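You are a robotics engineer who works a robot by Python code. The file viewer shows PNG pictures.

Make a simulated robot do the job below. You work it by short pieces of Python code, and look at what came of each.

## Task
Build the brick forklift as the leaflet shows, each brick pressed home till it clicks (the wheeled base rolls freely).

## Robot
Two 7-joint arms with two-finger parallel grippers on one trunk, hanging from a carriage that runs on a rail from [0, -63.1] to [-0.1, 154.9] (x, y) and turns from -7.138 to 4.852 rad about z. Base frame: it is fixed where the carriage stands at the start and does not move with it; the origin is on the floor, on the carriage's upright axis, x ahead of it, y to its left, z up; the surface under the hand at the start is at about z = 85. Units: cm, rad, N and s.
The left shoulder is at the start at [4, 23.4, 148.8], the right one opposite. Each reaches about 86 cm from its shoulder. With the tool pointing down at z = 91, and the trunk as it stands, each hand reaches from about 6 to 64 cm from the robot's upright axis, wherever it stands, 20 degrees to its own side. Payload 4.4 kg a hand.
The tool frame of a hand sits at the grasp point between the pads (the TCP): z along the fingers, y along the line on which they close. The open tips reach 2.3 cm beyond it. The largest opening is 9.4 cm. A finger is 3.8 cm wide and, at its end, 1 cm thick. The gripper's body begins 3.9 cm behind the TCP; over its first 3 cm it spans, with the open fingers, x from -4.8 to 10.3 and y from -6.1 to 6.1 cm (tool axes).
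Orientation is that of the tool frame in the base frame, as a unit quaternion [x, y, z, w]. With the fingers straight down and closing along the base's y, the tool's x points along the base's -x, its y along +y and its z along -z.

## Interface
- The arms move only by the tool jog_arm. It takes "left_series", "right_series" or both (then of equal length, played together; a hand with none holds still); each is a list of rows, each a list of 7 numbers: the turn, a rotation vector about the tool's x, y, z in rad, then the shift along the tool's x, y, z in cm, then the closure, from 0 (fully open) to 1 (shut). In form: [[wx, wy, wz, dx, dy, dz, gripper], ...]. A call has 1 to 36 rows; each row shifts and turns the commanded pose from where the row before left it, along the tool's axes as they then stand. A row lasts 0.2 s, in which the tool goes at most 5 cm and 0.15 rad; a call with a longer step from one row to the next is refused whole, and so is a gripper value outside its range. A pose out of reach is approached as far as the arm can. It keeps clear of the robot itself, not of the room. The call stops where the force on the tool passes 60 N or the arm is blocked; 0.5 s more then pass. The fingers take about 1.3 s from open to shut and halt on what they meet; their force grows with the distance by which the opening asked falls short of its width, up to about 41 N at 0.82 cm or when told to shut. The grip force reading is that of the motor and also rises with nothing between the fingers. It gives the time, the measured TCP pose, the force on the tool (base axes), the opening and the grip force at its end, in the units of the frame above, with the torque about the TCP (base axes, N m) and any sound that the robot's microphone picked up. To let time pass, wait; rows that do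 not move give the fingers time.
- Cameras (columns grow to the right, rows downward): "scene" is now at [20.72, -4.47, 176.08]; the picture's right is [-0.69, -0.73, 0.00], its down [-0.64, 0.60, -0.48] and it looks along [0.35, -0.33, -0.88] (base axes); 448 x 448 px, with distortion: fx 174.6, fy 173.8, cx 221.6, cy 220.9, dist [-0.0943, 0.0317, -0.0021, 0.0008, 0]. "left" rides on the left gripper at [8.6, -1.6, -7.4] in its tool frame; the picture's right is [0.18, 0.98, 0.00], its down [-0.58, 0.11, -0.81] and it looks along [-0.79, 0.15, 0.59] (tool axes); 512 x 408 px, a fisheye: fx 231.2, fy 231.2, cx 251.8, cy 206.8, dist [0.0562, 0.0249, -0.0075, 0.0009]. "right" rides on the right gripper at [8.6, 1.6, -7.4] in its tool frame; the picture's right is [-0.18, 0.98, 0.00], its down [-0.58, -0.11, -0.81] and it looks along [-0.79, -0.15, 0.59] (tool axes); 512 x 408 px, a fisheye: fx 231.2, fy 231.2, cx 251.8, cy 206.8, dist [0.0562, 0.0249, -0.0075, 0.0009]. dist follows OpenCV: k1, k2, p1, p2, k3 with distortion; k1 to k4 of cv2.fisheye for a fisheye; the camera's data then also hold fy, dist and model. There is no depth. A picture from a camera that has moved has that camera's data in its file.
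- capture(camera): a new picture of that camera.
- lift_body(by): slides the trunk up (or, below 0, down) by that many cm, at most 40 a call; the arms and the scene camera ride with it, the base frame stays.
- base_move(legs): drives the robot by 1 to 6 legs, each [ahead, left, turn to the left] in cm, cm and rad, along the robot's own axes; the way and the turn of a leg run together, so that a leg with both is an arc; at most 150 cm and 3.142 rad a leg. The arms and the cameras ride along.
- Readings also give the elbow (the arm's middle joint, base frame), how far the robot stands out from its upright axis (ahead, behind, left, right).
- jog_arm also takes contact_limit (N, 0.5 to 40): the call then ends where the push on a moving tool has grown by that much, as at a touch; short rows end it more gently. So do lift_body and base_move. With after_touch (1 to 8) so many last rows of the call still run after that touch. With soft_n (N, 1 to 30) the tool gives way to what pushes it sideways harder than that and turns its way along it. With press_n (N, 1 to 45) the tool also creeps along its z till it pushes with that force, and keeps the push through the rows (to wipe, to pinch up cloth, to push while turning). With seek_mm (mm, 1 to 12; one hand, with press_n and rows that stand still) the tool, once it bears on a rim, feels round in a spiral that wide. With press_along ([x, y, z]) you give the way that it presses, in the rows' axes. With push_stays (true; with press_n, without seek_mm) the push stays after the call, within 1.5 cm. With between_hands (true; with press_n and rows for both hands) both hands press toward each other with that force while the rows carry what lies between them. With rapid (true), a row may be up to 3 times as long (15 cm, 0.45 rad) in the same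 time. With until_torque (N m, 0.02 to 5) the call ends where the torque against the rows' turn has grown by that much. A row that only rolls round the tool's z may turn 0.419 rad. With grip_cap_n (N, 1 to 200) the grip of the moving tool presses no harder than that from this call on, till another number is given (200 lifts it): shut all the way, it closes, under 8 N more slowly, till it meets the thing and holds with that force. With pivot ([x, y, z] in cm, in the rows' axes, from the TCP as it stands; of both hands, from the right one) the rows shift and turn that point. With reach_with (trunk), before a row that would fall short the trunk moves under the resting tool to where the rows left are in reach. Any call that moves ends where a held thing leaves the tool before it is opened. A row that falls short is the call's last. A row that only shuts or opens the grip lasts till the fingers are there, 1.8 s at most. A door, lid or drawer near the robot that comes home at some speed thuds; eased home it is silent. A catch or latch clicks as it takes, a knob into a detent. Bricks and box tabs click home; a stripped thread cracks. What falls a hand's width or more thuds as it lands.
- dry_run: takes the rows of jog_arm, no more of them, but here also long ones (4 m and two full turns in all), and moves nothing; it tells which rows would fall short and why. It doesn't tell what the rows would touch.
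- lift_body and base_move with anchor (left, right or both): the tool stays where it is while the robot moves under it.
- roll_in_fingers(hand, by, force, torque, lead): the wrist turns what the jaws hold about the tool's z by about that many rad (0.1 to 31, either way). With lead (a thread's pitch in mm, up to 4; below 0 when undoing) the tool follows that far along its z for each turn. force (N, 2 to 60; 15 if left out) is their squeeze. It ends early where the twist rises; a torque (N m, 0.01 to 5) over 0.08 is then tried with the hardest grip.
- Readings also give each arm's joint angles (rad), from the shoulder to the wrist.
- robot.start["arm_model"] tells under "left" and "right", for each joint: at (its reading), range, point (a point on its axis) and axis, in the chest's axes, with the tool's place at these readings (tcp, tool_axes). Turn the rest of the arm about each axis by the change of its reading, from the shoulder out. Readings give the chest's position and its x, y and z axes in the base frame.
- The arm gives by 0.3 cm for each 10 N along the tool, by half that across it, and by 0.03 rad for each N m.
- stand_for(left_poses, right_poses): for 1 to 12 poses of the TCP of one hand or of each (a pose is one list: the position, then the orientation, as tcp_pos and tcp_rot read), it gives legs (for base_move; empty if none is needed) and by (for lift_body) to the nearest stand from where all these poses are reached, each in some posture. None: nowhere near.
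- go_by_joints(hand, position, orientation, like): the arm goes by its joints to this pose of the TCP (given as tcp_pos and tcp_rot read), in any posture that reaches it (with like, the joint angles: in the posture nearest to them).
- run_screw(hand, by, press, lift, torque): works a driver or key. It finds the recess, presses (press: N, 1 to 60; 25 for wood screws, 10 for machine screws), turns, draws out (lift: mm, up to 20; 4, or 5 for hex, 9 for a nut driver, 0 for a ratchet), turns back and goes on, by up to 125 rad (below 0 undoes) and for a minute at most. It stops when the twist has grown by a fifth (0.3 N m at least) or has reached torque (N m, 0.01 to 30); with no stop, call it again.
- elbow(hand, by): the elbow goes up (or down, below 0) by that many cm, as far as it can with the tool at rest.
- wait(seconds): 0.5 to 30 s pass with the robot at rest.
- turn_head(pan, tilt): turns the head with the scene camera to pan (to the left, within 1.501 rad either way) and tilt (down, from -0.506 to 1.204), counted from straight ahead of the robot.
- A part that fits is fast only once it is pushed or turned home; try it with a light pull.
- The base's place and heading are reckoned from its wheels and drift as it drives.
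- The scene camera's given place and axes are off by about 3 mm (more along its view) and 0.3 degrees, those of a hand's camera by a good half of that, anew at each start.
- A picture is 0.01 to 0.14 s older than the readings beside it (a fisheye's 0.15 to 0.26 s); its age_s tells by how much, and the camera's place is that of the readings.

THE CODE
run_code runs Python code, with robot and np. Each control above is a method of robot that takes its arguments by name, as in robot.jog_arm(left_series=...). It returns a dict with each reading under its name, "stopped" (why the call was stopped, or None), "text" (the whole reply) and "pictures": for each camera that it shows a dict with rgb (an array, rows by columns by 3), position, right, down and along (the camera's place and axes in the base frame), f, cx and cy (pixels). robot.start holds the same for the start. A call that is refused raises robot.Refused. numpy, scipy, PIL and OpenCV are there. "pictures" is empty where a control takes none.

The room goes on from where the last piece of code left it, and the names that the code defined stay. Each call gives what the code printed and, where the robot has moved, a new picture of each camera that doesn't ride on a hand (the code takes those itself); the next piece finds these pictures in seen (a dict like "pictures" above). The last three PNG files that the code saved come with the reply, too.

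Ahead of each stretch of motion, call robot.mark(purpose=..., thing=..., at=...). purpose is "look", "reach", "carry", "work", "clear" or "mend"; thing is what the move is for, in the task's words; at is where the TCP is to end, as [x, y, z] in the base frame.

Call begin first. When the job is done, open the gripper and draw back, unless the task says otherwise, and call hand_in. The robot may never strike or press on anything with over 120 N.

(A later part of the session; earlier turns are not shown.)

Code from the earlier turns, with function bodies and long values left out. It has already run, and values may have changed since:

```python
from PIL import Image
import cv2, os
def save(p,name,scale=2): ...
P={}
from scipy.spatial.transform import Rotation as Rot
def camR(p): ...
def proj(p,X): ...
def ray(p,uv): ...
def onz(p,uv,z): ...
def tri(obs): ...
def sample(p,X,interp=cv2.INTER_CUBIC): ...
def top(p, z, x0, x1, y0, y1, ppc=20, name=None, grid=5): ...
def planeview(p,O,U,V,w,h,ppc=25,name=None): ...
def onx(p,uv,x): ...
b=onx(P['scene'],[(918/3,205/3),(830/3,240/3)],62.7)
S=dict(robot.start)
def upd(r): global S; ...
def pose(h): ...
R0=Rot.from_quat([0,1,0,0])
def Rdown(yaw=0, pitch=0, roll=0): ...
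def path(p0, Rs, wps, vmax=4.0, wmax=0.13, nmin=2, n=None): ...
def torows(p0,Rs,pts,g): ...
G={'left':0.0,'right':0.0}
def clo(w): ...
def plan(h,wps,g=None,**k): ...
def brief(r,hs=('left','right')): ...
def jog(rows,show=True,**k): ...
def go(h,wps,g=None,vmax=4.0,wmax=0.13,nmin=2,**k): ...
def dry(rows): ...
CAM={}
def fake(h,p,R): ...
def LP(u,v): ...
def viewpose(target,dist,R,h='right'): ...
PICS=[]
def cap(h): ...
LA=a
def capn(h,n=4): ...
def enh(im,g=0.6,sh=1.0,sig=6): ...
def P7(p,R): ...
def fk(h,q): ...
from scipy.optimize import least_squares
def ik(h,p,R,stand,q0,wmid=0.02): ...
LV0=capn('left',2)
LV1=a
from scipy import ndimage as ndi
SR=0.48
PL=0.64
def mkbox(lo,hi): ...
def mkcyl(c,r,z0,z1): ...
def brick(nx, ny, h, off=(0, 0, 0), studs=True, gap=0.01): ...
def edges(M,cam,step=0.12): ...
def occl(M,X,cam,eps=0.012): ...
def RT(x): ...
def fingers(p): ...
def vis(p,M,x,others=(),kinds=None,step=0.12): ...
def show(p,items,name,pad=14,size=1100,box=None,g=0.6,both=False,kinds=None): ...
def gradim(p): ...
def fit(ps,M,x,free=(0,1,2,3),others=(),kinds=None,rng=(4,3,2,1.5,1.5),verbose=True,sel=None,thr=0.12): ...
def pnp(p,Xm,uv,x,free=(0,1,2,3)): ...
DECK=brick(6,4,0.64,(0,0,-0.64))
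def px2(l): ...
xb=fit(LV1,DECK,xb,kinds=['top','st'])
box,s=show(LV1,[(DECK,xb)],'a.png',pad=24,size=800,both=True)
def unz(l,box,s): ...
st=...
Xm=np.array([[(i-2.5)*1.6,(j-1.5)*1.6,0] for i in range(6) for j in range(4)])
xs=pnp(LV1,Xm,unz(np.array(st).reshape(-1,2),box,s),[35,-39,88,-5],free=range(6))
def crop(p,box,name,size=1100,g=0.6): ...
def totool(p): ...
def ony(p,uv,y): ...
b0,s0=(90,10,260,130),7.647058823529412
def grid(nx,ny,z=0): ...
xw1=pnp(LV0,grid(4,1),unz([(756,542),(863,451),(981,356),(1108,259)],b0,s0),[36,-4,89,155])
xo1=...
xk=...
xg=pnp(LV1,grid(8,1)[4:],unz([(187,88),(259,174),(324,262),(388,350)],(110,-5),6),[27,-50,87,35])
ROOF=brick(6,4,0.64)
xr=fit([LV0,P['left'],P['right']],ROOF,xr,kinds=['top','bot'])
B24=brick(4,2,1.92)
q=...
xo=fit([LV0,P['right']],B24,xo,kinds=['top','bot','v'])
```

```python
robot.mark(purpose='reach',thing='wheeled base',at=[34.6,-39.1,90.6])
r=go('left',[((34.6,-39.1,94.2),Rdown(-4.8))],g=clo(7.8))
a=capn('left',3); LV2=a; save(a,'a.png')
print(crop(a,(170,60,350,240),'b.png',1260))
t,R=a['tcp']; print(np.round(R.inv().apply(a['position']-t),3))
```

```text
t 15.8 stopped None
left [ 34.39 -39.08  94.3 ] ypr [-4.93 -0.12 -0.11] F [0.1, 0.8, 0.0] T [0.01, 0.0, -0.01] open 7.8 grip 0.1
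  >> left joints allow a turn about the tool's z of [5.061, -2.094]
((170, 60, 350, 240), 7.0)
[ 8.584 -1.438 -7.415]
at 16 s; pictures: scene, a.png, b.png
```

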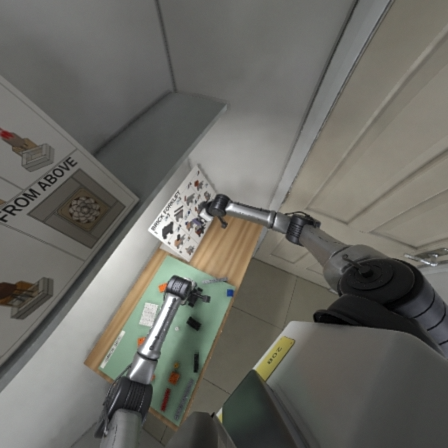

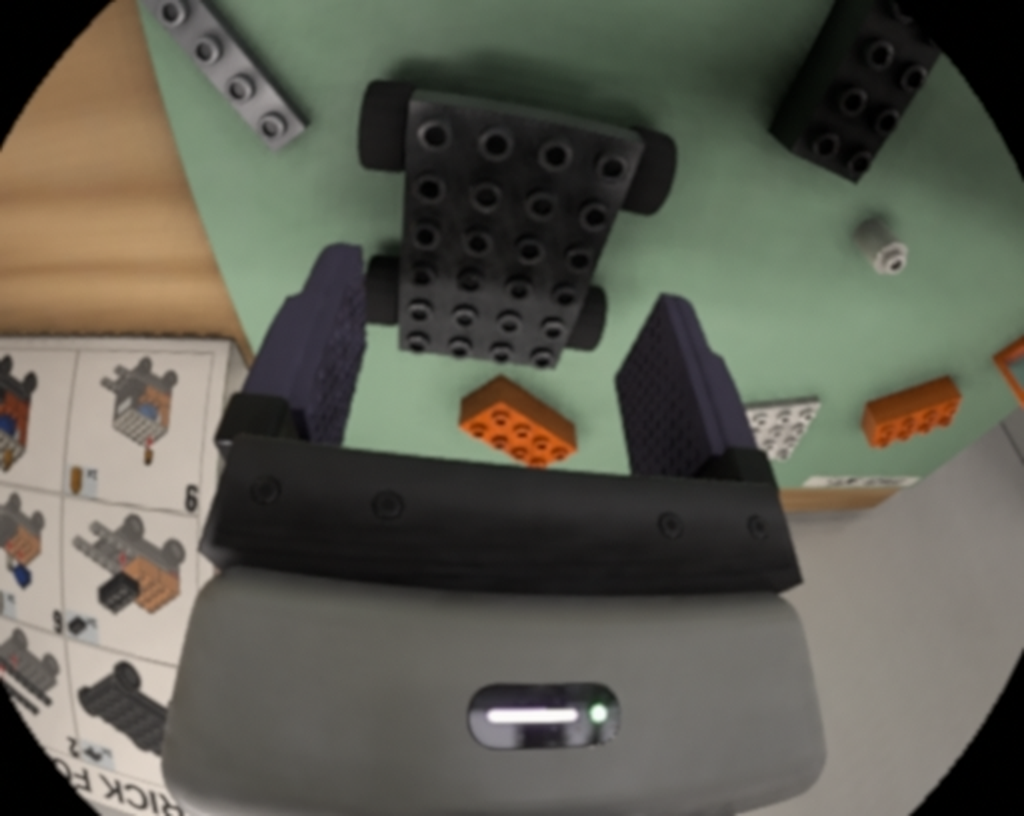

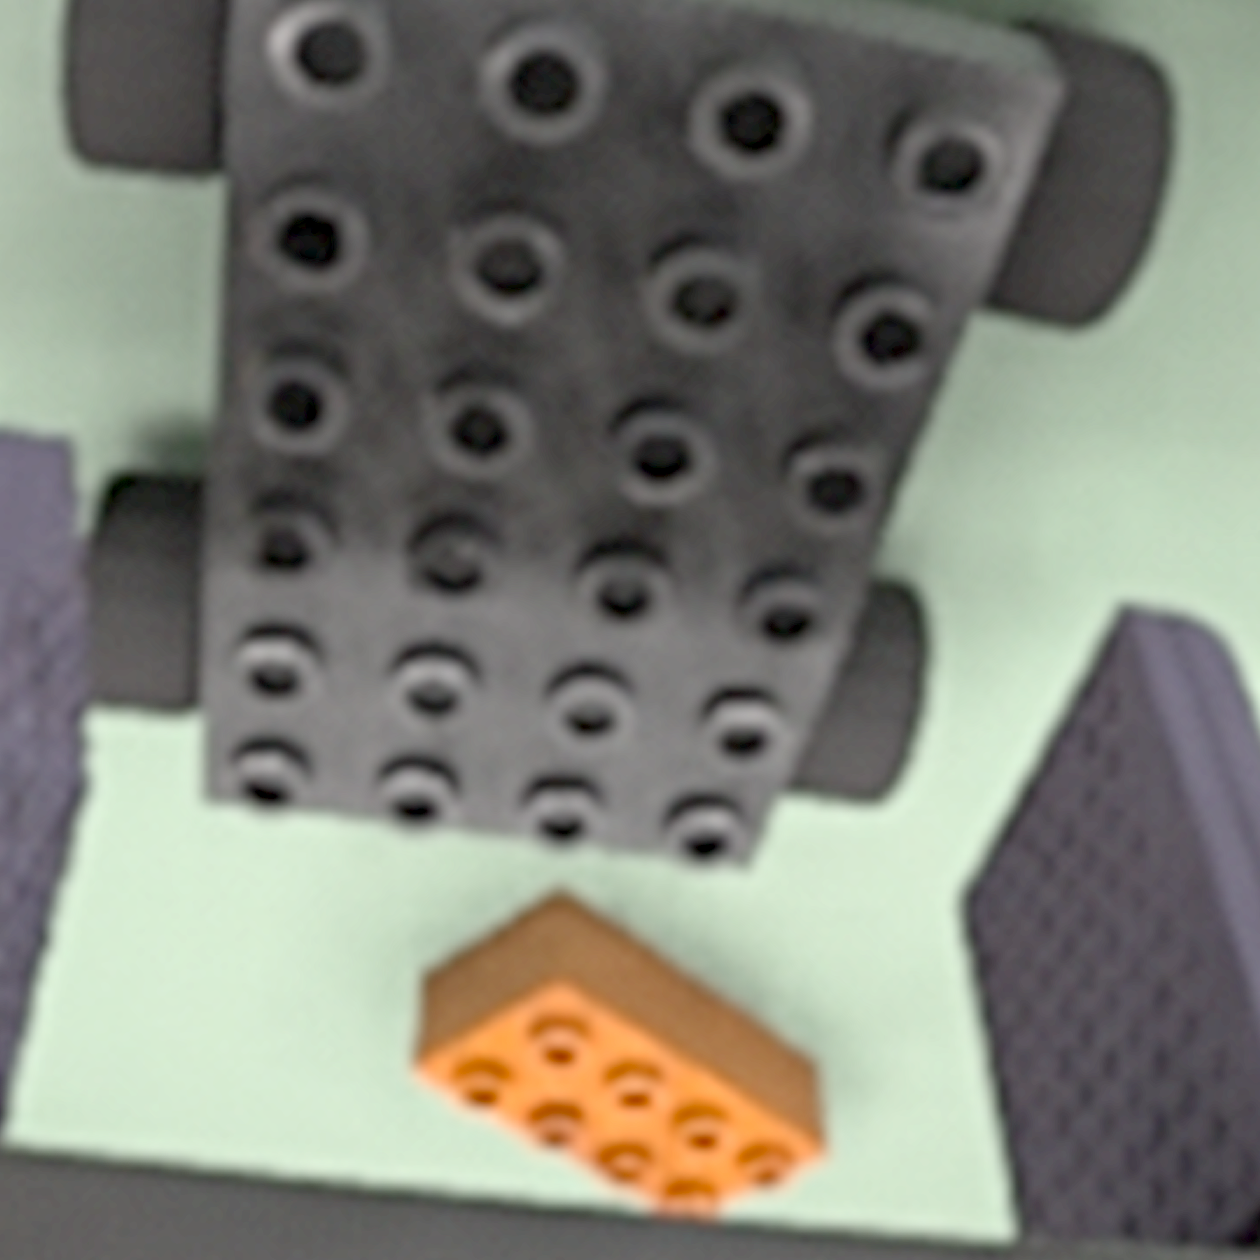

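```python
st2=[[(328,52),(544,84),(750,121),(949,167)],[(309,238),(508,267),(703,300),(886,339)],[(297,404),(479,429),(659,457),(831,489)],[(285,548),(453,567),(622,592),(784,617)],[(276,668),(433,689),(590,711),(742,732)],[(269,778),(415,796),(561,814),(703,833)]]
uv2=unz(np.array(st2).reshape(-1,2),(170,60),7.0); uv1=unz(np.array(st).reshape(-1,2),box,s)
x2=pnp(LV2,Xm,uv2,xs); x2f=pnp(LV2,Xm,uv2,xs,free=range(6))
def f(v):
    t,R=RT(np.r_[v[:4],0,0]); X=R.apply(Xm*v[4])+t
    return np.r_[(proj(LV1,X)-uv1).ravel(),(proj(LV2,X)-uv2).ravel()]
so=least_squares(f,np.r_[x2[:4],1]); print(so.x,np.std(so.fun))
SRI=0.27
_edges0=edges
def edges(M,cam,step=0.12):
    X,T,K=_edges0(M,cam,step); Ps=[X];Ts=[T];K=list(K)
    for m in M:
        if m['t']=='cyl' and m['r']<0.6 and not m.get('hide'):
            n=int(2*np.pi*SRI/step); t=np.arange(n)/n*2*np.pi
            Ps.append(np.c_[m['c'][0]+SRI*np.cos(t),m['c'][1]+SRI*np.sin(t),np.full(n,m['z1'])]); Ts.append(np.c_[-np.sin(t),np.cos(t),np.zeros(n)]); K.extend(['si']*n)
    return np.vstack(Ps),np.vstack(Ts),np.array(K)
SH=0.34
DECK=brick(6,4,0.8,(0,0,-0.8))
xd=x2.copy(); xd[2]-=SH
show(LV2,[(DECK,xd)],'a.png',pad=6,size=1400)
```

```text
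pnp [ 34.429 -39.082  89.551  -4.873   1.336  -0.44 ] [ 0.   0.2 -0.2  0.2  0.3  0.4  0.2  0.1  0.1  0.3  0.   0.1 -0.1  0.
  0.3 -0.3 -0.3 -0.  -0.  -0.2  0.  -0.2  0.3 -0.5 -0.2 -0.2  0.1  0.1
 -0.  -0.1 -0.  -0.1 -0.2  0.4  0.   0.1 -0.1 -0.2 -0.2 -0.1 -0.2  0.1
  0.  -0.  -0.  -0.1  0.  -0.2]
pnp [ 3.4443e+01 -3.9082e+01  8.9530e+01 -4.8120e+00  1.1060e+00  3.6000e-02] [ 0.1  0.1 -0.3  0.1  0.1  0.4  0.1  0.2  0.1  0.1 -0.  -0.  -0.2  0.
  0.2 -0.3 -0.2 -0.2 -0.  -0.2 -0.  -0.2  0.2 -0.4 -0.1 -0.4  0.2  0.1
 -0.1 -0.1 -0.   0.1 -0.1  0.3  0.1  0.1 -0.1 -0.1 -0.1  0.1 -0.   0.
  0.1  0.   0.   0.1  0.1  0.1]
[ 34.67064624 -39.05913074  89.21100958  -4.85806693   1.01675684] 0.3019922821474019
at 16 s; pictures: a.png
```

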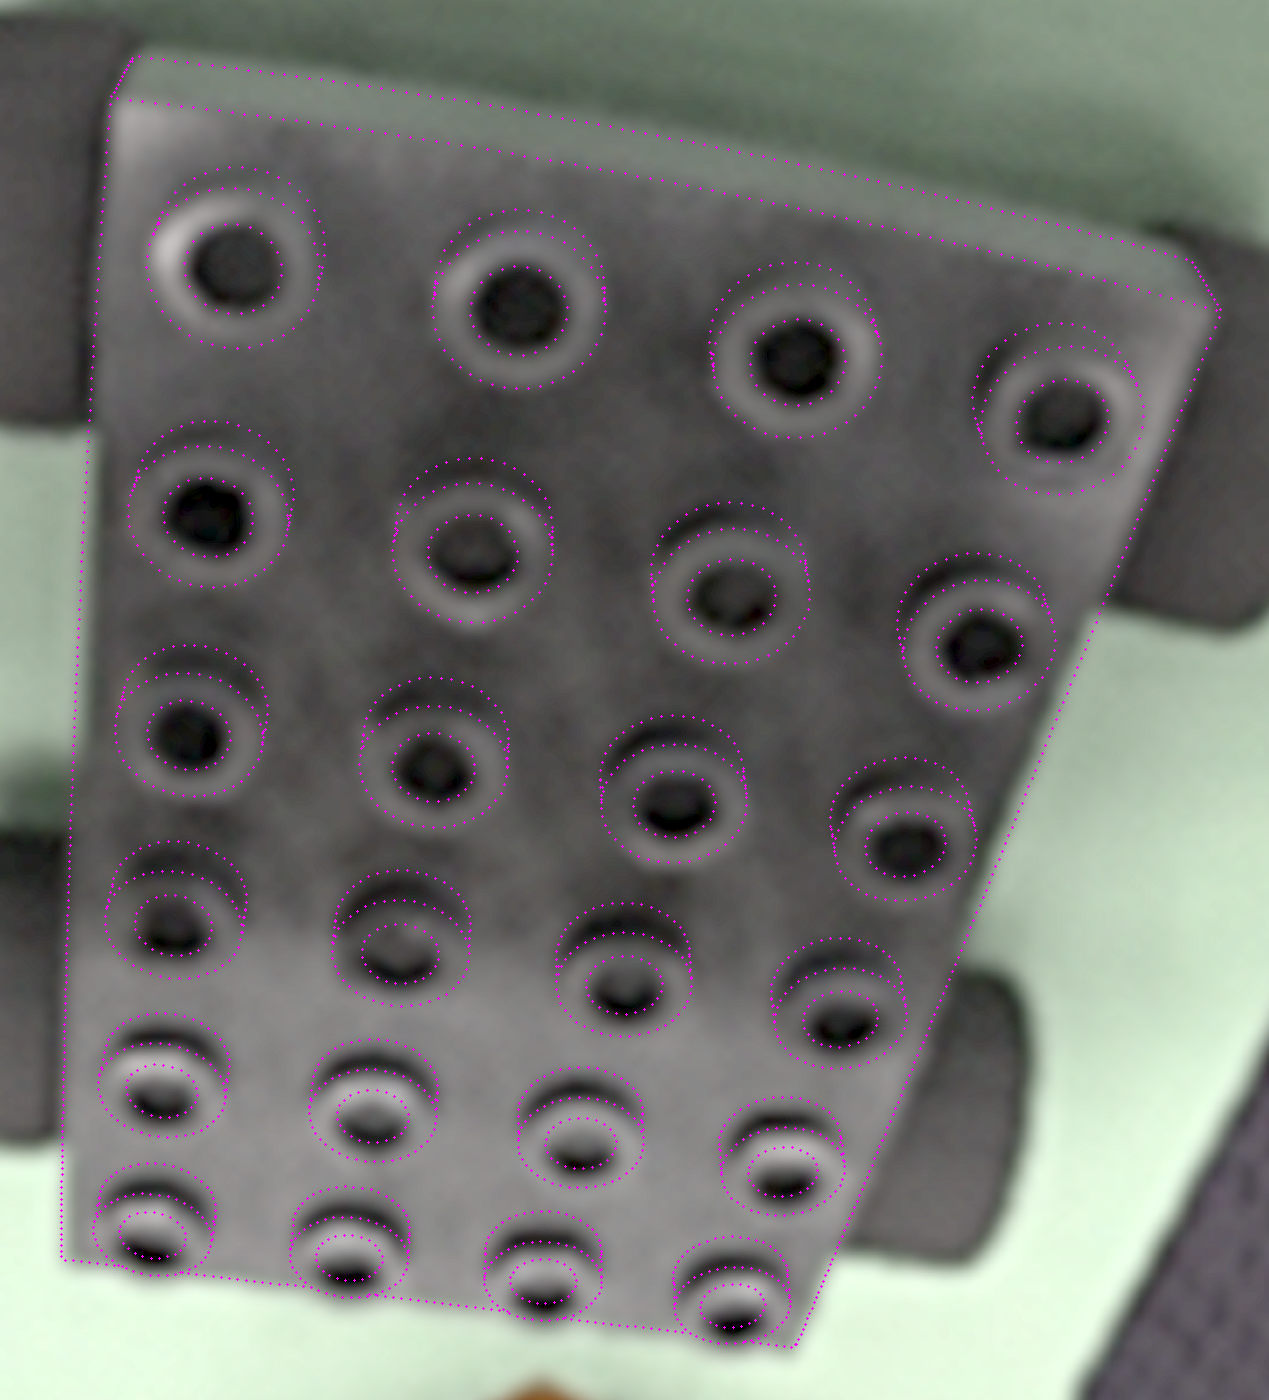

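```python
def resid(p,M,x,others=(),kinds=None,r=1.6,sel=None):
    X,T,K=vis(p,M,x,others,kinds)
    if sel is not None: k=sel(X,K); X,T,K=X[k],T[k],K[k]
    t,R=RT(x)
    uv=proj(p,R.apply(X)+t); tt=proj(p,R.apply(X+.01*T)+t)-uv; tt/=np.linalg.norm(tt,axis=1,keepdims=True); n=np.c_[-tt[:,1],tt[:,0]]
    s=np.arange(-r,r+.01,0.05); q=(uv[:,None]+s[None,:,None]*n[:,None]); gi=gradim(p)
    g=np.stack([ndi.map_coordinates(gi[...,c],[q[...,1],q[...,0]],order=3,mode='nearest') for c in range(6)],-1)
    mag=np.linalg.norm(g[...,:3]*n[:,None,0:1]+g[...,3:]*n[:,None,1:2],axis=-1)
    pk=np.zeros_like(mag,bool); pk[:,1:-1]=(mag[:,1:-1]>=mag[:,2:])&(mag[:,1:-1]>mag[:,:-2])
    sc=np.where(pk,mag*np.exp(-(s/r)**2),0); i=sc.argmax(1); m=sc.max(1); k=m>.1
    return X[k],K[k],(uv+s[i][:,None]*n)[k],n[k],m[k]
def fitdims(p,x,nx,ny,h,z0,freetilt=False,fixz=False):
    global SR,SRI,SH
    d=np.array([SR,SRI,SH,0.03]); x=np.array(x,float); keep=(SR,SRI,SH)
    for it in range(5):
        SR,SRI,SH=d[:3]; M=brick(nx,ny,h,(0,0,z0),gap=d[3])
        X,K,q,n,m=resid(p,M,x,kinds=['top','st','sb','si'])
        c=(np.floor(X[:,:2]/1.6+[nx/2,ny/2])-[(nx-1)/2,(ny-1)/2])*1.6; rad=X[:,:2]-c; rad/=np.linalg.norm(rad,axis=1,keepdims=True)
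        def f(v):
            Y=X.copy(); dd=v[6:]-d
            k=np.isin(K,['st','sb']); Y[k,:2]+=rad[k]*dd[0]; k=K=='si'; Y[k,:2]+=rad[k]*dd[1]
            k=np.isin(K,['st','si']); Y[k,2]+=dd[2]
            k=K=='top'; Y[k,:2]-=np.sign(Y[k,:2])*dd[3]
            t,R=RT(v[:6]); return np.r_[((proj(p,R.apply(Y)+t)-q)*n).sum(1)*np.sqrt(np.minimum(m,.5)/.5),v[4:6]*(0.001 if freetilt else 100)]
        so=least_squares(f,np.r_[x,d],loss='cauchy',f_scale=.4); x=so.x[:6]; d=so.x[6:]
    SR,SRI,SH=keep
    print(np.round(x,3),np.round(d,3),len(X),np.median(abs(so.fun)).round(2)); return x,d
for q in (LV1,LV2):
    for ft in (False,True): fitdims(q,xd,6,4,.8,-.8,ft)
fitdims(LV0,np.r_[xw1[:2],xw1[2]-.34,xw1[3],0,0],4,1,3.84,-3.84)
fitdims(LV0,np.r_[xo1[:2],xo1[2]-.34,xo1[3],0,0],4,2,1.92,-1.92)
fitdims(LV1,np.r_[xk[:2],xk[2]-.34,xk[3],0,0],4,2,1.92,-1.92)
fitdims(LV2,np.r_[xg[:2],xg[2]-.34,xg[3],0,0],8,1,.64,-.64)
fitdims(LV1,np.r_[xg[:2],xg[2]-.34,xg[3],0,0],8,1,.64,-.64);
```

```text
Traceback (most recent call last):
  File "code18", line 18, in fitdims
    X,K,q,n,m=resid(p,M,x,kinds=['top','st','sb','si'])
              ~~~~~^^^^^^^^^^^^^^^^^^^^^^^^^^^^^^^^^^^^
  File "code18", line 3, in resid
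    X,T,K=vis(p,M,x,others,kinds)
          ~~~^^^^^^^^^^^^^^^^^^^^
  File "code12", line 58, in vis
    X,T,K=edges(M,cam,step); k=~occl(M,X,cam)
          ~~~~~^^^^^^^^^^^^
  File "code17", line 16, in edges
    Ps.append(np.c_[m['c'][0]+SRI*np.cos(t),m['c'][1]+SRI*np.sin(t),np.full(n,m['z1'])]); Ts.append(np.c_[-np.sin(t),np.cos(t),np.zeros(n)]); K.extend(['si']*n)
                                                                    ~~~~~~~^^^^^^^^^^^
ValueError: negative dimensions are not allowed
at 16 s; pictures: none, as the robot has not moved
```

```python
SR,SRI,SH=0.48,0.27,0.34
def fitdims(p,x,nx,ny,h,z0,freetilt=False):
    global SR,SRI,SH
    d=np.array([SR,SRI,SH,0.03]); x=np.array(x,float); keep=(SR,SRI,SH); nf=6 if freetilt else 4
    if not freetilt: x[4:]=0
    try:
      for it in range(6):
        SR,SRI,SH=d[:3]; M=brick(nx,ny,h,(0,0,z0),gap=d[3])
        X,K,q,n,m=resid(p,M,x,kinds=['top','st','sb','si'])
        c=(np.floor(X[:,:2]/1.6+[nx/2,ny/2])-[(nx-1)/2,(ny-1)/2])*1.6; rad=X[:,:2]-c; rad/=np.linalg.norm(rad,axis=1,keepdims=True)
        def f(v):
            Y=X.copy(); dd=v[nf:]
            k=np.isin(K,['st','sb']); Y[k,:2]+=rad[k]*dd[0]; k=K=='si'; Y[k,:2]+=rad[k]*dd[1]
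            k=np.isin(K,['st','si']); Y[k,2]+=dd[2]
            k=K=='top'; Y[k,:2]-=np.sign(Y[k,:2])*dd[3]
            y=x.copy(); y[:nf]+=v[:nf]
            t,R=RT(y); return ((proj(p,R.apply(Y)+t)-q)*n).sum(1)*np.sqrt(np.minimum(m,.5)/.5)
        b=np.r_[[.2,.2,.2,2,2,2][:nf],[.03]*4]
        so=least_squares(f,np.zeros(nf+4),loss='cauchy',f_scale=.4,bounds=(-b,b),x_scale=b); x[:nf]+=so.x[:nf]; d=d+so.x[nf:]
    finally: SR,SRI,SH=keep
    print(np.round(x,3),np.round(d,3),len(X),np.median(abs(so.fun)).round(2)); return x,d
np.set_printoptions(suppress=True,linewidth=160)
for q in (LV1,LV2):
    for ft in (False,True): fitdims(q,[34.5,-39.08,89.15,-4.85,0,0],6,4,.8,-.8,ft)
fitdims(LV0,np.r_[xw1[:2],xw1[2]-.34,xw1[3],0,0],4,1,3.84,-3.84)
fitdims(LV0,np.r_[xo1[:2],xo1[2]-.34,xo1[3],0,0],4,2,1.92,-1.92)
fitdims(LV1,np.r_[xk[:2],xk[2]-.34,xk[3],0,0],4,2,1.92,-1.92)
fitdims(LV2,np.r_[xg[:2],xg[2]-.34,xg[3],0,0],8,1,.64,-.64)
fitdims(LV1,np.r_[xg[:2],xg[2]-.34,xg[3],0,0],8,1,.64,-.64);
```

```text
[ 34.435 -39.079  89.186  -4.893   0.      0.   ] [ 0.385  0.379  0.427 -0.027] 1393 0.25
[ 34.43  -39.08   89.198  -4.938   0.032  -0.173] [ 0.385  0.379  0.425 -0.026] 1393 0.25
[ 34.427 -39.077  89.266  -4.742   0.      0.   ] [0.478 0.244 0.376 0.037] 1294 0.24
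[ 34.412 -39.079  89.287  -4.755   0.219  -0.197] [0.478 0.244 0.372 0.04 ] 1294 0.2
[ 34.95   -4.356  90.067 154.872   0.      0.   ] [0.468 0.239 0.22  0.096] 304 0.19
[ 42.874 -10.676  87.838 125.322   0.      0.   ] [0.512 0.205 0.505 0.017] 478 0.22
[ 26.571 -28.42   88.084  -5.825   0.      0.   ] [0.489 0.225 0.475 0.065] 485 0.27
[ 26.3   -49.965  86.482  33.162   0.      0.   ] [0.375 0.373 0.259 0.012] 280 0.17
[ 26.216 -49.777  86.977  32.9     0.      0.   ] [0.474 0.417 0.16  0.029] 334 0.27
at 16 s; pictures: none, as the robot has not moved
```

```python
SR,SRI,SH=0.48,0.245,0.36
def meanoff(h):
    L=[q for q in PICS if q.get('hand')==h]; U={}
    for q in L: U[tuple(q['position'])]=q
    o=np.mean([q['tcp'][1].inv().apply(q['position']-q['tcp'][0]) for q in U.values()]+[CAM[h][0]],0)
    A=np.mean([q['tcp'][1].inv().apply(camR(q)) for q in U.values()]+[CAM[h][1]],0); u,s_,vt=np.linalg.svd(A)
    return o,u@vt,len(U)+1
RV1=capn('right',3)
for h in CAM: print(meanoff(h))
def tile(p,cs,name,half=14,sc=12):
    ims=[]
    for c in cs:
        uu,vv=np.meshgrid(c[0]-half+np.arange(2*half*sc)/sc,c[1]-half+np.arange(2*half*sc)/sc)
        im=cv2.remap(p['rgb'],uu.astype(np.float32),vv.astype(np.float32),cv2.INTER_LANCZOS4); im=enh(im,.6,0,1)
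        cv2.drawMarker(im,(half*sc,half*sc),(255,0,255),cv2.MARKER_CROSS,9,1); ims.append(im)
    return np.concatenate(ims,1)
cL=unz([(348,68),(369,268),(1085,184),(982,352)],(80,105),4.1176)
cL2=px2([(361,247),(366,342),(663,294),(616,380)])
cR=px2([(676,237),(667,330),(320,297),(368,378)])
Image.fromarray(np.concatenate([tile(LV1,cL,0),tile(LV2,cL2,0),tile(P['right'],cR,0),tile(LA,cR,0)],0)).save('a.png')
```

```text
(array([ 8.63302864, -1.43722839, -7.40744942]), array([[ 0.18429646,  0.9828707 ,  0.00010555],
       [-0.58099413,  0.10902787, -0.80657222],
       [-0.7927677 ,  0.14858708,  0.59113556]]), 4)
(array([ 8.53463808,  1.63088675, -7.46794711]), array([[-0.18379281,  0.98296465, -0.00083685],
       [-0.58125379, -0.10936818, -0.80633903],
       [-0.79269429, -0.14771289,  0.59145302]]), 4)
at 16 s; pictures: a.png
```

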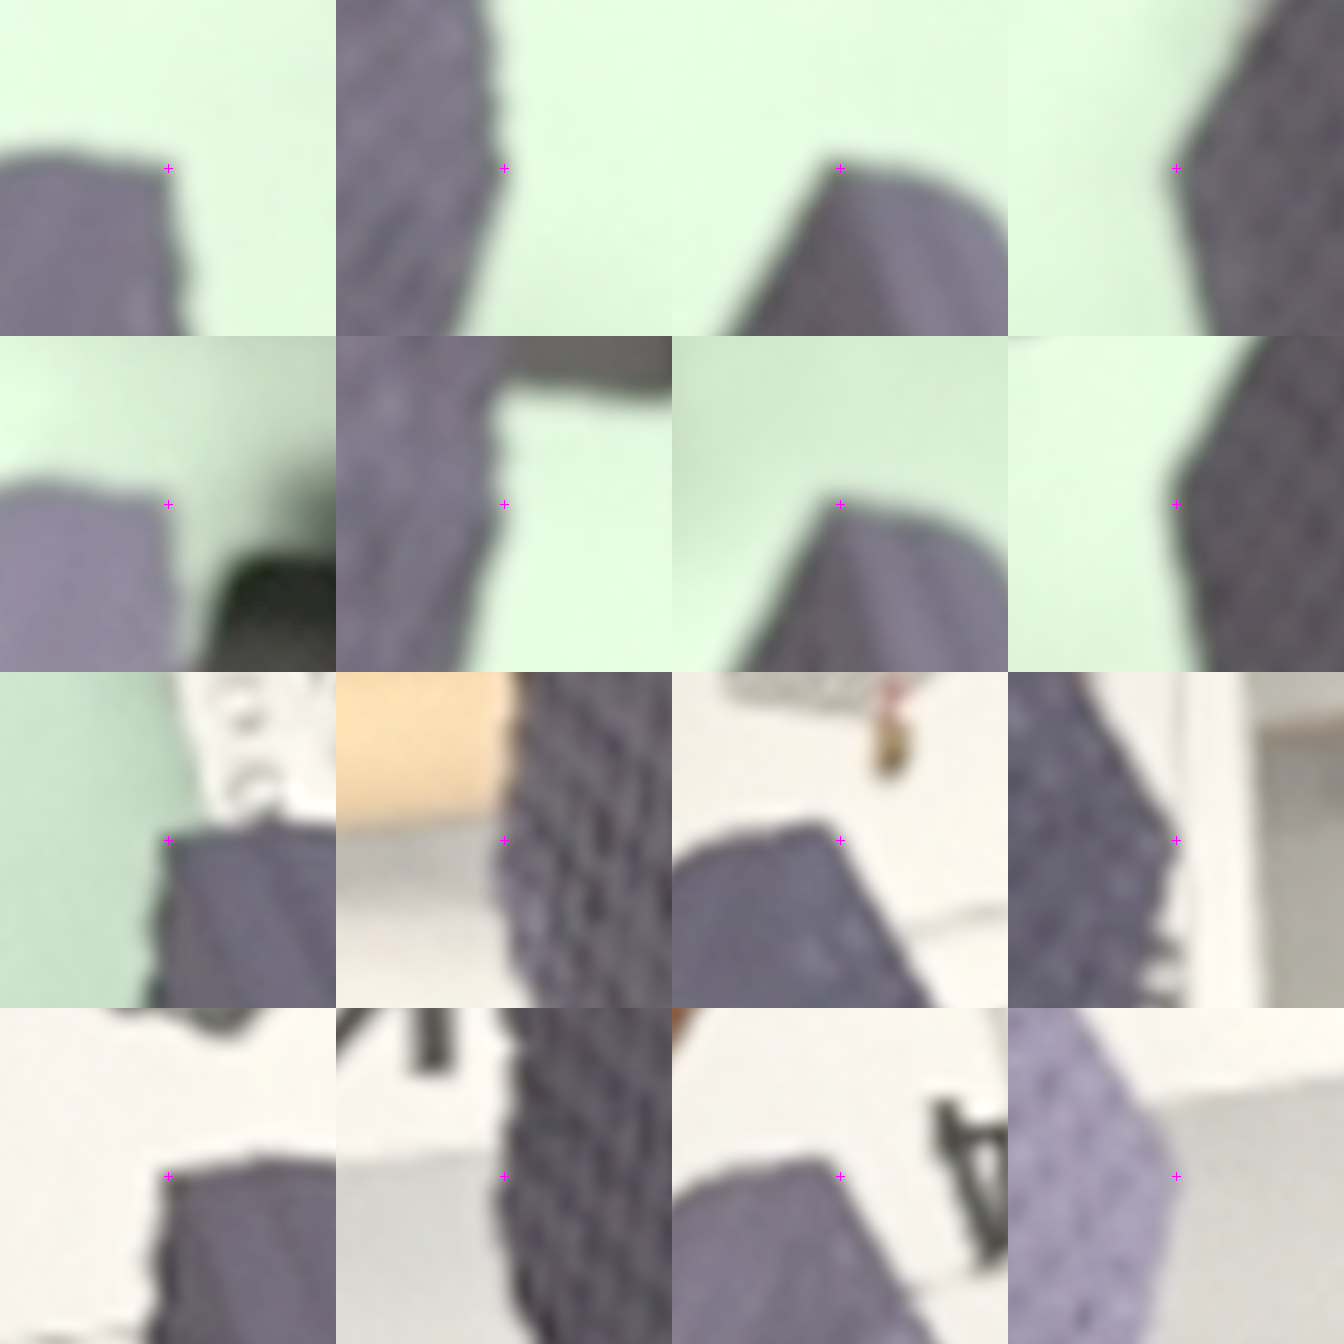

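```python
cLa=cL+np.array([(2,-4),(2,0),(-11,-14),(-4,0)])/12
cL2a=cL2+np.array([(0,-7),(0,0),(-14,-12),(-5,-4)])/12
cRa=cR+np.array([(-4,-4),(-8,4),(-11,-21),(2,-4)])/12
OFF={h:meanoff(h)[:2] for h in CAM}
def toolcam(h,pos):
    d=dict(P[h]); d['position']=np.array(pos); d['right'],d['down'],d['along']=OFF[h][1]; return d
def corners(hw,w,sg): return np.array([[hw,-sg*w/2,2.3],[-hw,-sg*w/2,2.3],[hw,sg*w/2,2.3],[-hw,sg*w/2,2.3]])
def f(v):
    c=toolcam('left',v[:3]); return np.r_[(proj(c,corners(v[3],9.4+v[4],1))-cLa).ravel(),(proj(c,corners(v[3],7.8+v[4],1))-cL2a).ravel()]
so=least_squares(f,[8.6,-1.6,-7.4,1.8,0]); print(so.x,so.fun.round(1))
so=least_squares(lambda v:f(np.r_[v,0]),[8.6,-1.6,-7.4,1.8]); print(so.x,so.fun.round(1))
so=least_squares(lambda v:(proj(toolcam('right',v[:3]),corners(v[3],9.42,-1))-cRa).ravel(),[8.6,1.6,-7.4,1.8]); print(so.x,so.fun.round(1))
DECK=brick(6,4,0.8,(0,0,-0.8),gap=0.03)
x1=fit(LV1,DECK,[34.43,-39.08,89.25,-4.8],rng=(1.5,1.5,1.2));x2=fit(LV2,DECK,[34.43,-39.08,89.25,-4.8],rng=(1.5,1.5,1.2))
```

```text
[ 8.58861879 -1.63711437 -7.48008768  1.79938391  0.19246122] [ 0.1 -0.  -0.1  0.8  0.2  0.1  0.1 -1.   0.  -0.1 -0.3  1.5  0.1  0.2 -0.1 -1.6]
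[ 8.40173256 -1.60146681 -7.26726775  1.76023928] [-0.  -0.  -0.2  0.7  0.3  0.2  0.2 -1.   0.2 -0.1 -0.2  1.5 -0.   0.1 -0.3 -1.6]
[ 8.2426666   1.65743341 -7.38272608  1.71500839] [-0.1  0.2  0.3  2.1  0.3 -0.4 -0.7 -2.1]
fit [ 34.505 -39.073  89.318  -4.754   0.      0.   ] n 1349 med 0.34
fit [ 34.432 -39.079  89.27   -4.748   0.      0.   ] n 1381 med 0.21
at 16 s; pictures: none, as the robot has not moved
```

```python
TRUE={'left':np.array([8.57,-1.63,-7.44]),'right':np.array([8.45,1.66,-7.42])}
EST={}
def fixpic(p,h):
    raw=p.setdefault('raw',p['position'].copy())
    R=Rot.from_matrix(camR(p).T@OFF[h][1]); t=raw-R.apply(OFF[h][0])
    p['tcp']=(t,R); p['hand']=h; p['position']=t+R.apply(TRUE[h]); return p
def capn(h,n=3):
    ps=[robot.capture(camera=h) for i in range(n)]
    upd(ps[-1]); p=dict(ps[-1]['pictures'][h])
    f=np.mean([q['pictures'][h]['rgb'].astype(np.float32) for q in ps],0)
    p['rgb']=np.clip(f+.5,0,255).astype(np.uint8); p['f32']=f
    if h!='scene':
        p['read']=(np.array(S[h+'_tcp_pos']),Rot.from_quat(S[h+'_tcp_rot'])); p['open']=S[h+'_opening']; fixpic(p,h); EST[h]=p['tcp']
    PICS.append(p); return p
def pose(h):
    p=dict(robot.capture(camera=h)['pictures'][h]); return fixpic(p,h)['tcp']
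for q in (LV0,LV1,LV2): q['read']=q['tcp']; fixpic(q,'left')
def ypr(R): return (R*R0.inv()).as_euler('ZYX',degrees=True)
def brief(r,hs=('left','right')):
    print('t',r['clock'],'stopped',r['stopped'])
    for h in hs:
        p,R=pose(h)
        print(h,np.round(p,2),'ypr',np.round(ypr(R),2),'F',S[h+'_wrist_force'],'T',S[h+'_torque'],'open',S[h+'_opening'],'grip',S[h+'_grasp_force'])
    keys=set(r.keys())
    for l in r['text'].split('\n'):
        if l.split(':')[0] not in keys and not l.startswith('stopped'): print('  >',l)
    for k in r:
        if k not in robot.start and 'joints allow' not in k: print('  >>',k,r[k])
def mark(purpose,thing,at): robot.mark(purpose=purpose,thing=thing,at=[round(float(v),2) for v in at])
def grip(h,g,**k): return jog({h:[[0,0,0,0,0,0,g]]},**k)
xb=fit(LV2,DECK,[34.45,-39.25,89.27,-4.8],rng=(2,1.5,1.2))
tg=np.r_[xb[:2],xb[2]-0.8+2.3]
mark('reach','wheeled base',tg)
r=go('left',[(tg,Rdown(xb[3]))],contact_limit=6)
if r['stopped'] is None:
    r=grip('left',1.0,grip_cap_n=20)
a=capn('left'); LV3=a; save(a,'a.png')
```

```text
fit [ 34.478 -39.276  89.303  -4.745   0.      0.   ] n 1384 med 0.21
t 17.6 stopped None
left [ 34.55 -39.26  90.8 ] ypr [-4.96 -0.15 -0.12] F [0.1, -0.4, 0.2] T [0.02, -0.02, -0.03] open 7.8 grip 0.0
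t 18.7 stopped None
left [ 34.55 -39.28  90.81] ypr [-4.96 -0.13 -0.14] F [0.2, 0.3, -0.7] T [0.02, -0.01, 0.0] open 6.28 grip 18.6
  >> left_mean force [0.04, -0.05, -0.03]
  >> right_mean force [-0.07, -0.06, -0.11]
at 19 s; pictures: scene, a.png
```

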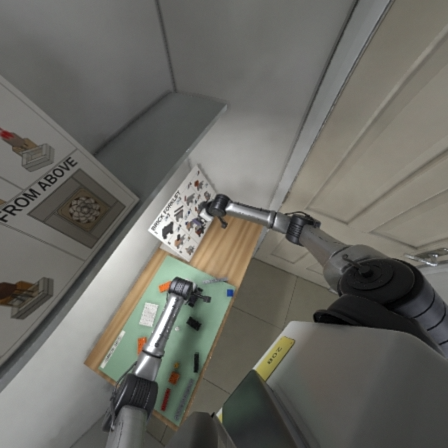

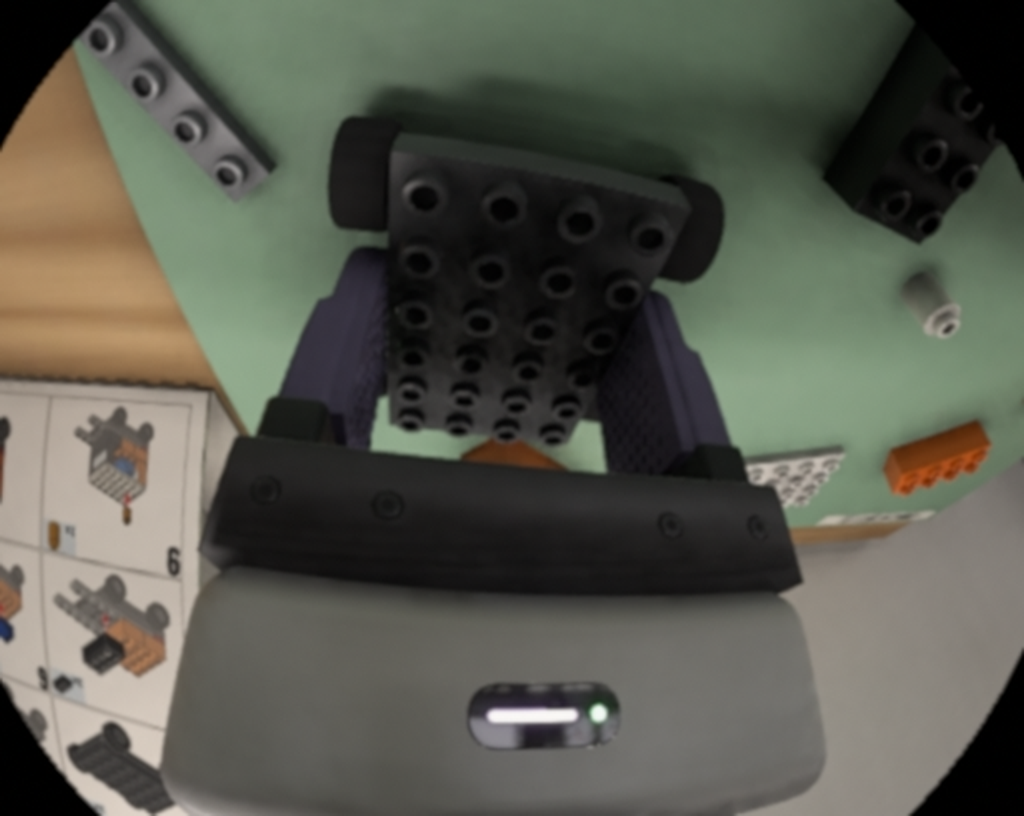

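```python
def rel(p,x):
    t,R=p['tcp']; a,B=RT(x); return R.inv().apply(a-t),R.inv()*B
def absx(tcp,r):
    t,R=tcp; return np.r_[t+R.apply(r[0]),(R*r[1]).as_euler('ZYX',degrees=True)]
x3=fit(LV3,DECK,xb,rng=(2,1.5,1.2)); x3f=fit(LV3,DECK,x3,free=range(6),rng=(1.5,1.2)); rb=rel(LV3,x3); print(rb[0])
p,R=pose('left'); Rz=lambda d: Rot.from_euler('z',d,degrees=True)
dy=-90-x3[3]; tg=np.array([34.8,-39.2,p[2]+0.03])
mark('carry','wheeled base',tg)
r=go('left',[(p+[0,0,1.0],Rz(dy*.06)*R),(tg+[0,0,1.0],Rz(dy*.94)*R),(tg,Rz(dy)*R)])
a=capn('left'); LV4=a; save(a,'a.png')
x4=fit(a,DECK,absx(a['tcp'],rb),rng=(2,1.5,1.2)); x4f=fit(a,DECK,x4,free=range(6),rng=(1.5,1.2)); print(rel(a,x4)[0])
```

```text
fit [ 34.544 -39.275  89.403  -4.902   0.      0.   ] n 1303 med 0.29
fit [ 34.553 -39.276  89.397  -4.963  -0.116  -0.098] n 1304 med 0.29
[0.01009361 0.00273956 1.40578829]
t 21.7 stopped None
left [ 34.55 -39.03  90.69] ypr [-90.     0.25  -0.16] F [0.5, -0.8, 0.3] T [-0.04, -0.02, -0.01] open 6.28 grip 18.3
fit [ 34.533 -39.006  89.289 -90.005   0.396  -0.007] n 1271 med 0.29
fit [ 34.532 -39.005  89.288 -89.999   0.465  -0.005] n 1284 med 0.3
[ 0.01594494 -0.0055409   1.40066497]
at 22 s; pictures: scene, a.png
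```

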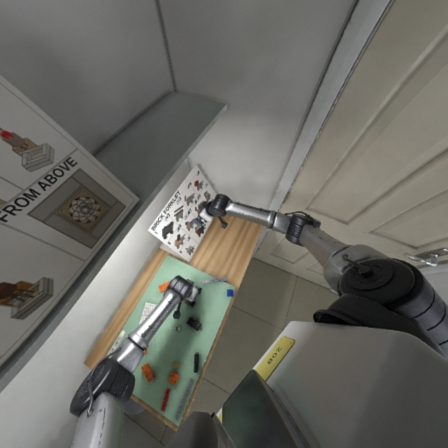

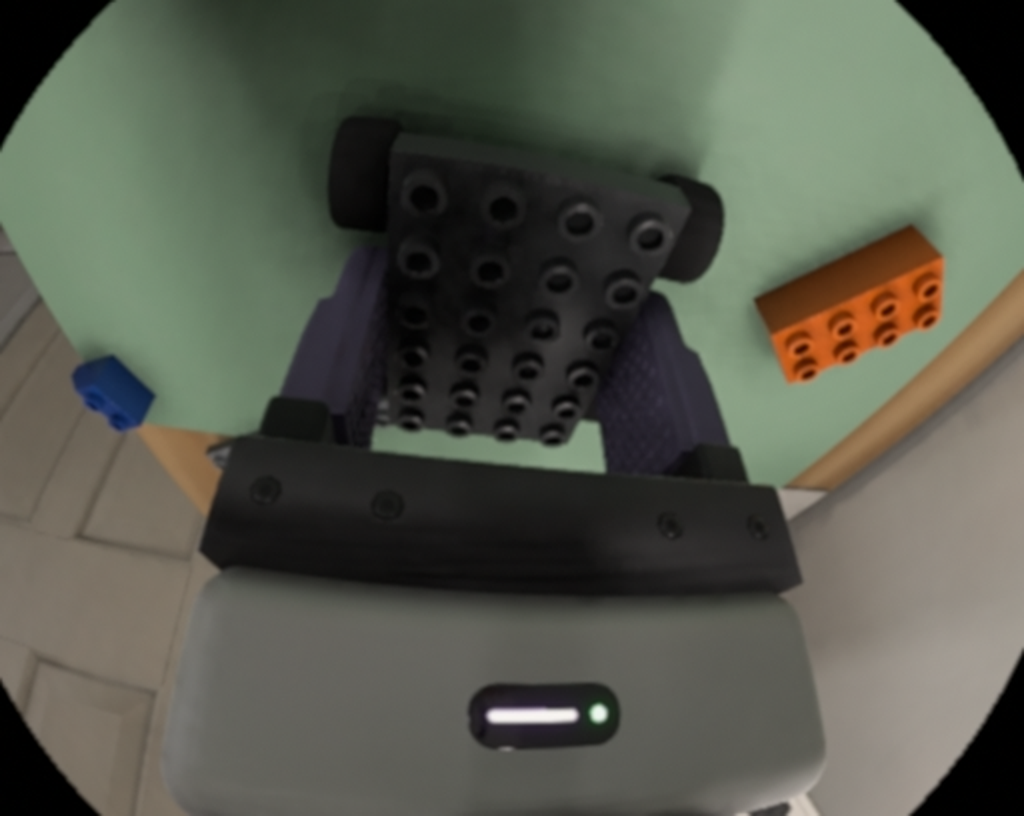

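```python
XB=x4.copy(); XB[4:]=0
def pose(h):
    r=robot.capture(camera=h); p=fixpic(dict(r['pictures'][h]),h); t,R=p['tcp']
    t2=np.array(r[h+'_tcp_pos']); R2=Rot.from_quat(r[h+'_tcp_rot'])
    return 0.6*t+0.4*t2, R*Rot.from_rotvec(0.4*(R.inv()*R2).as_rotvec())
def gsched(pts,p0,g0,g1,clear):
    # keep the grip as it is until the hand has risen by 'clear'
    g=[];done=False
    for q,_ in pts:
        g.append(g1 if done else g0); done=done or q[2]-p0[2]>=clear
    return g
def plan2(spec):
    st={h:pose(h) for h in spec}
    N=max(len(path(*st[h],spec[h]['w'])) for h in spec)
    out={}
    for h in spec:
        pts=path(*st[h],spec[h]['w'],n=N); assert len(pts)==N
        out[h]=torows(*st[h],pts,gsched(pts,st[h][0],G[h],spec[h].get('g',G[h]),spec[h].get('clear',-99)))
    return out
mark('clear','wheeled base',pose('left')[0]+[0,0,4])
r=grip('left',clo(7.4))
pl,Rl=pose('left')
ang=np.radians(33.2); gp=np.array([26.3,-50.1])+2.4*np.array([np.cos(ang),np.sin(ang)])
rows=plan2({'left':dict(w=[(pl+[0,0,3.5],Rl),((31,-30,97.5),Rdown(-90)),((19,-6,97),Rdown(-90)),((17.3,-0.7,93),Rdown(-90))],g=clo(3.2),clear=3),
            'right':dict(w=[((33,-60,99),Rdown(22,12)),((gp[0],gp[1],93),Rdown(33.2))],g=clo(3.2))})
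print(len(rows['left'])); dry(rows)
mark('reach','grey 1x8 plates',(gp[0],gp[1],93))
r=jog(rows)
a=capn('left'); LV5=a; save(a,'a.png'); b=capn('right'); RV2=b; save(b,'b.png')
```

```text
Traceback (most recent call last):
  File "code24", line 21, in <module>
    mark('clear','wheeled base',pose('left')[0]+[0,0,4])
                                ~~~~^^^^^^^^
  File "code24", line 5, in pose
    t2=np.array(r[h+'_tcp_pos']); R2=Rot.from_quat(r[h+'_tcp_rot'])
                ~^^^^^^^^^^^^^^
KeyError: 'left_tcp_pos'
at 22 s; pictures: none, as the robot has not moved
```

```python
def pose(h):
    r=robot.capture(camera=h); p=fixpic(dict(r['pictures'][h]),h); t,R=p['tcp']
    t2=np.array(S[h+'_tcp_pos']); R2=Rot.from_quat(S[h+'_tcp_rot'])
    return 0.6*t+0.4*t2, R*Rot.from_rotvec(0.4*(R.inv()*R2).as_rotvec())
mark('clear','wheeled base',pose('left')[0]+[0,0,4])
r=grip('left',clo(7.4))
pl,Rl=pose('left')
ang=np.radians(33.2); gp=np.array([26.3,-50.1])+2.4*np.array([np.cos(ang),np.sin(ang)])
rows=plan2({'left':dict(w=[(pl+[0,0,3.5],Rl),((31,-30,97.5),Rdown(-90)),((19,-6,97),Rdown(-90)),((17.3,-0.7,93),Rdown(-90))],g=clo(3.2),clear=3),
            'right':dict(w=[((33,-60,99),Rdown(22,12)),((gp[0],gp[1],93),Rdown(33.2))],g=clo(3.2))})
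print(len(rows['left'])); t=robot.dry_run(left_series=rows['left'],right_series=rows['right'])['text']; print(t)
if 'every row is in reach' in t:
    mark('reach','grey 1x8 plates',(gp[0],gp[1],93))
    r=jog(rows)
    a=capn('left'); LV5=a; save(a,'a.png'); b=capn('right'); RV2=b; save(b,'b.png')
```

```text
t 22.6 stopped None
left [ 34.66 -39.11  90.67] ypr [-89.88  -0.13  -0.58] F [0.3, -0.8, 0.2] T [-0.02, 0.01, 0.0] open 7.37 grip 0.0
  >> left_mean force [-0.12, 0.01, 0.54]
  >> right_mean force [-0.34, 0.11, -0.18]
14
every row is in reach
t 26.3 stopped None
left [17.31 -0.7  93.18] ypr [-89.95   0.11   0.3 ] F [-0.4, 0.5, 0.0] T [-0.01, 0.0, 0.01] open 3.2 grip 0.1
right [ 28.16 -48.74  93.13] ypr [33.09 -0.17 -0.01] F [0.8, 0.4, 0.3] T [-0.04, -0.02, 0.03] open 3.22 grip 0.1
at 26 s; pictures: scene, a.png, b.png
```

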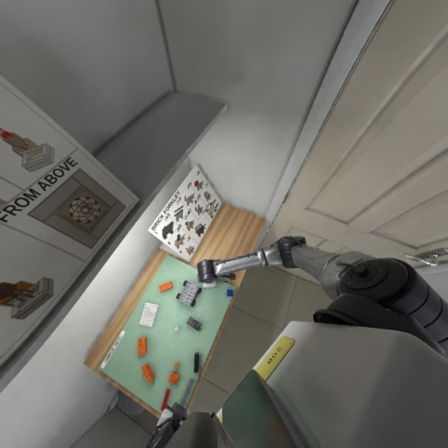

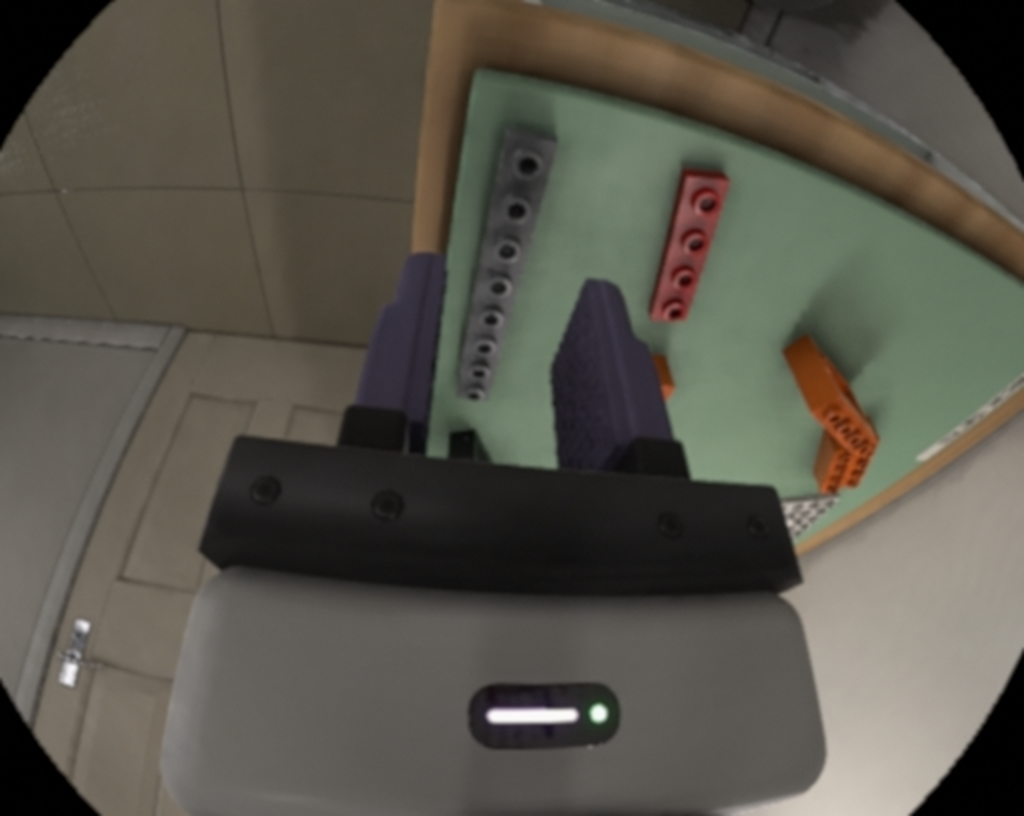

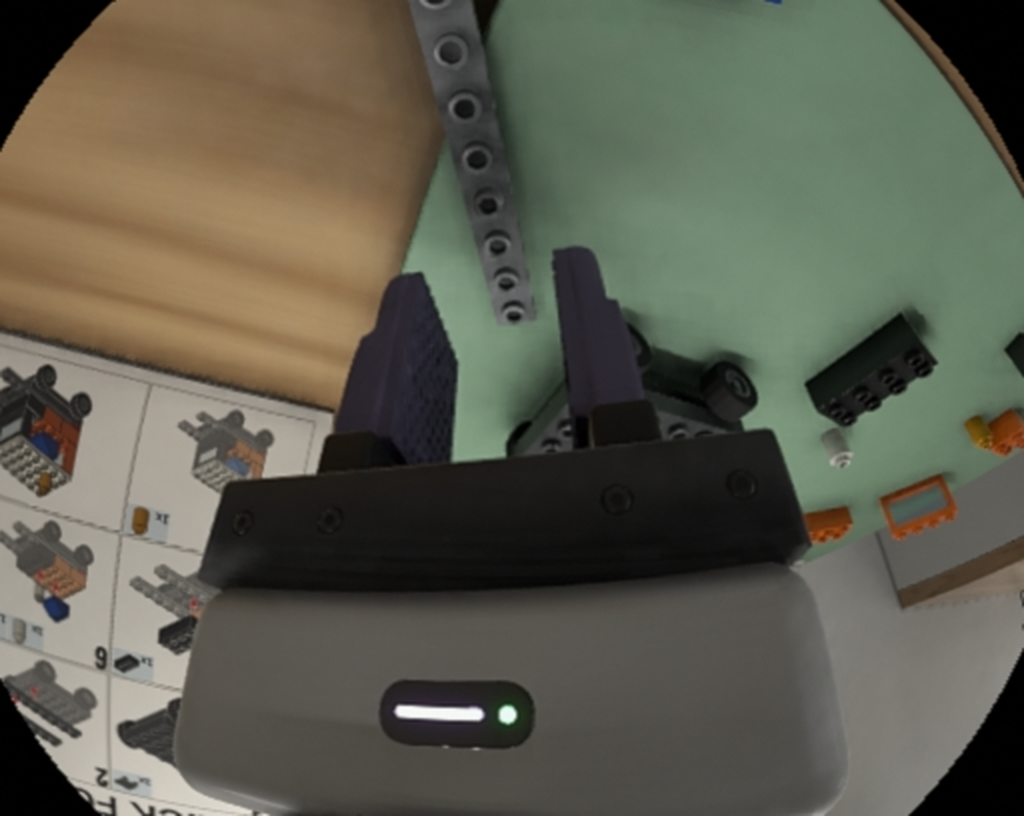

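```python
P18=brick(8,1,PL,gap=0.03); P14=brick(4,1,PL,gap=0.03)
ZM=86.05
g1=pnp(LV5,grid(8,1,1.0),px2([(527,164),(516,210),(507,251),(499,287),(492,319),(485,348),(479,373),(474,394)]),[17.3,-3,86,-90])
g1=fit(LV5,P18,g1,rng=(2,1.5,1.2))
g2=pnp(RV2,grid(8,1,1.0)[1:],px2([(450,51),(464,107),(477,158),(488,204),(498,245),(506,281),(514,314)]),[26,-50,86,33])
g2=fit(RV2,P18,g2,rng=(2,1.5,1.2))
xred=pnp(LV5,grid(4,1,1.0),px2([(706,203),(695,243),(684,279),(674,311)]),[24,0,86,-80])
xred=fit(LV5,P14,xred,rng=(2,1.5,1.2))
show(LV5,[(P18,g1),(P14,xred)],'a.png',size=1200,pad=8); show(RV2,[(P18,g2)],'b.png',size=1200,pad=20)
for q in (LV5,RV2): print(q['tcp'][0],q['read'][0],ypr(q['tcp'][1]),ypr(q['read'][1]))
```

```text
pnp [ 17.34   -3.247  86.199 -89.985   0.      0.   ] [ 0.1  0.2  0.2 -0.  -0.1 -0.2 -0.2 -0.1 -0.4 -0.  -0.  -0.3  0.2 -0.2  0.2  0.5]
fit [ 17.329  -3.298  86.159 -90.159   0.      0.   ] n 706 med 0.21
pnp [ 26.373 -50.168  86.049  33.182   0.      0.   ] [ 0.   0.1  0.1 -0.  -0.1 -0.1 -0.  -0.1 -0.1 -0.   0.2  0.2 -0.  -0.1]
fit [ 26.353 -50.179  86.199  32.983   0.      0.   ] n 647 med 0.29
pnp [ 23.859   0.112  86.101 -78.099   0.      0.   ] [ 0.1 -0.  -0.1  0.   0.  -0.   0.   0. ]
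fit [ 23.869   0.09   86.163 -78.256   0.      0.   ] n 391 med 0.29
[17.19404983 -0.655842   93.19178063] [17.49 -0.77 93.15] [-89.97481047   0.12787674   0.33304838] [-89.91884521   0.08081132   0.24300717]
[ 28.19391266 -48.80229117  93.12343844] [ 28.11 -48.65  93.15] [33.08789365 -0.21022786 -0.00071429] [33.10230478 -0.10979379 -0.03262906]
at 26 s; pictures: a.png, b.png
```

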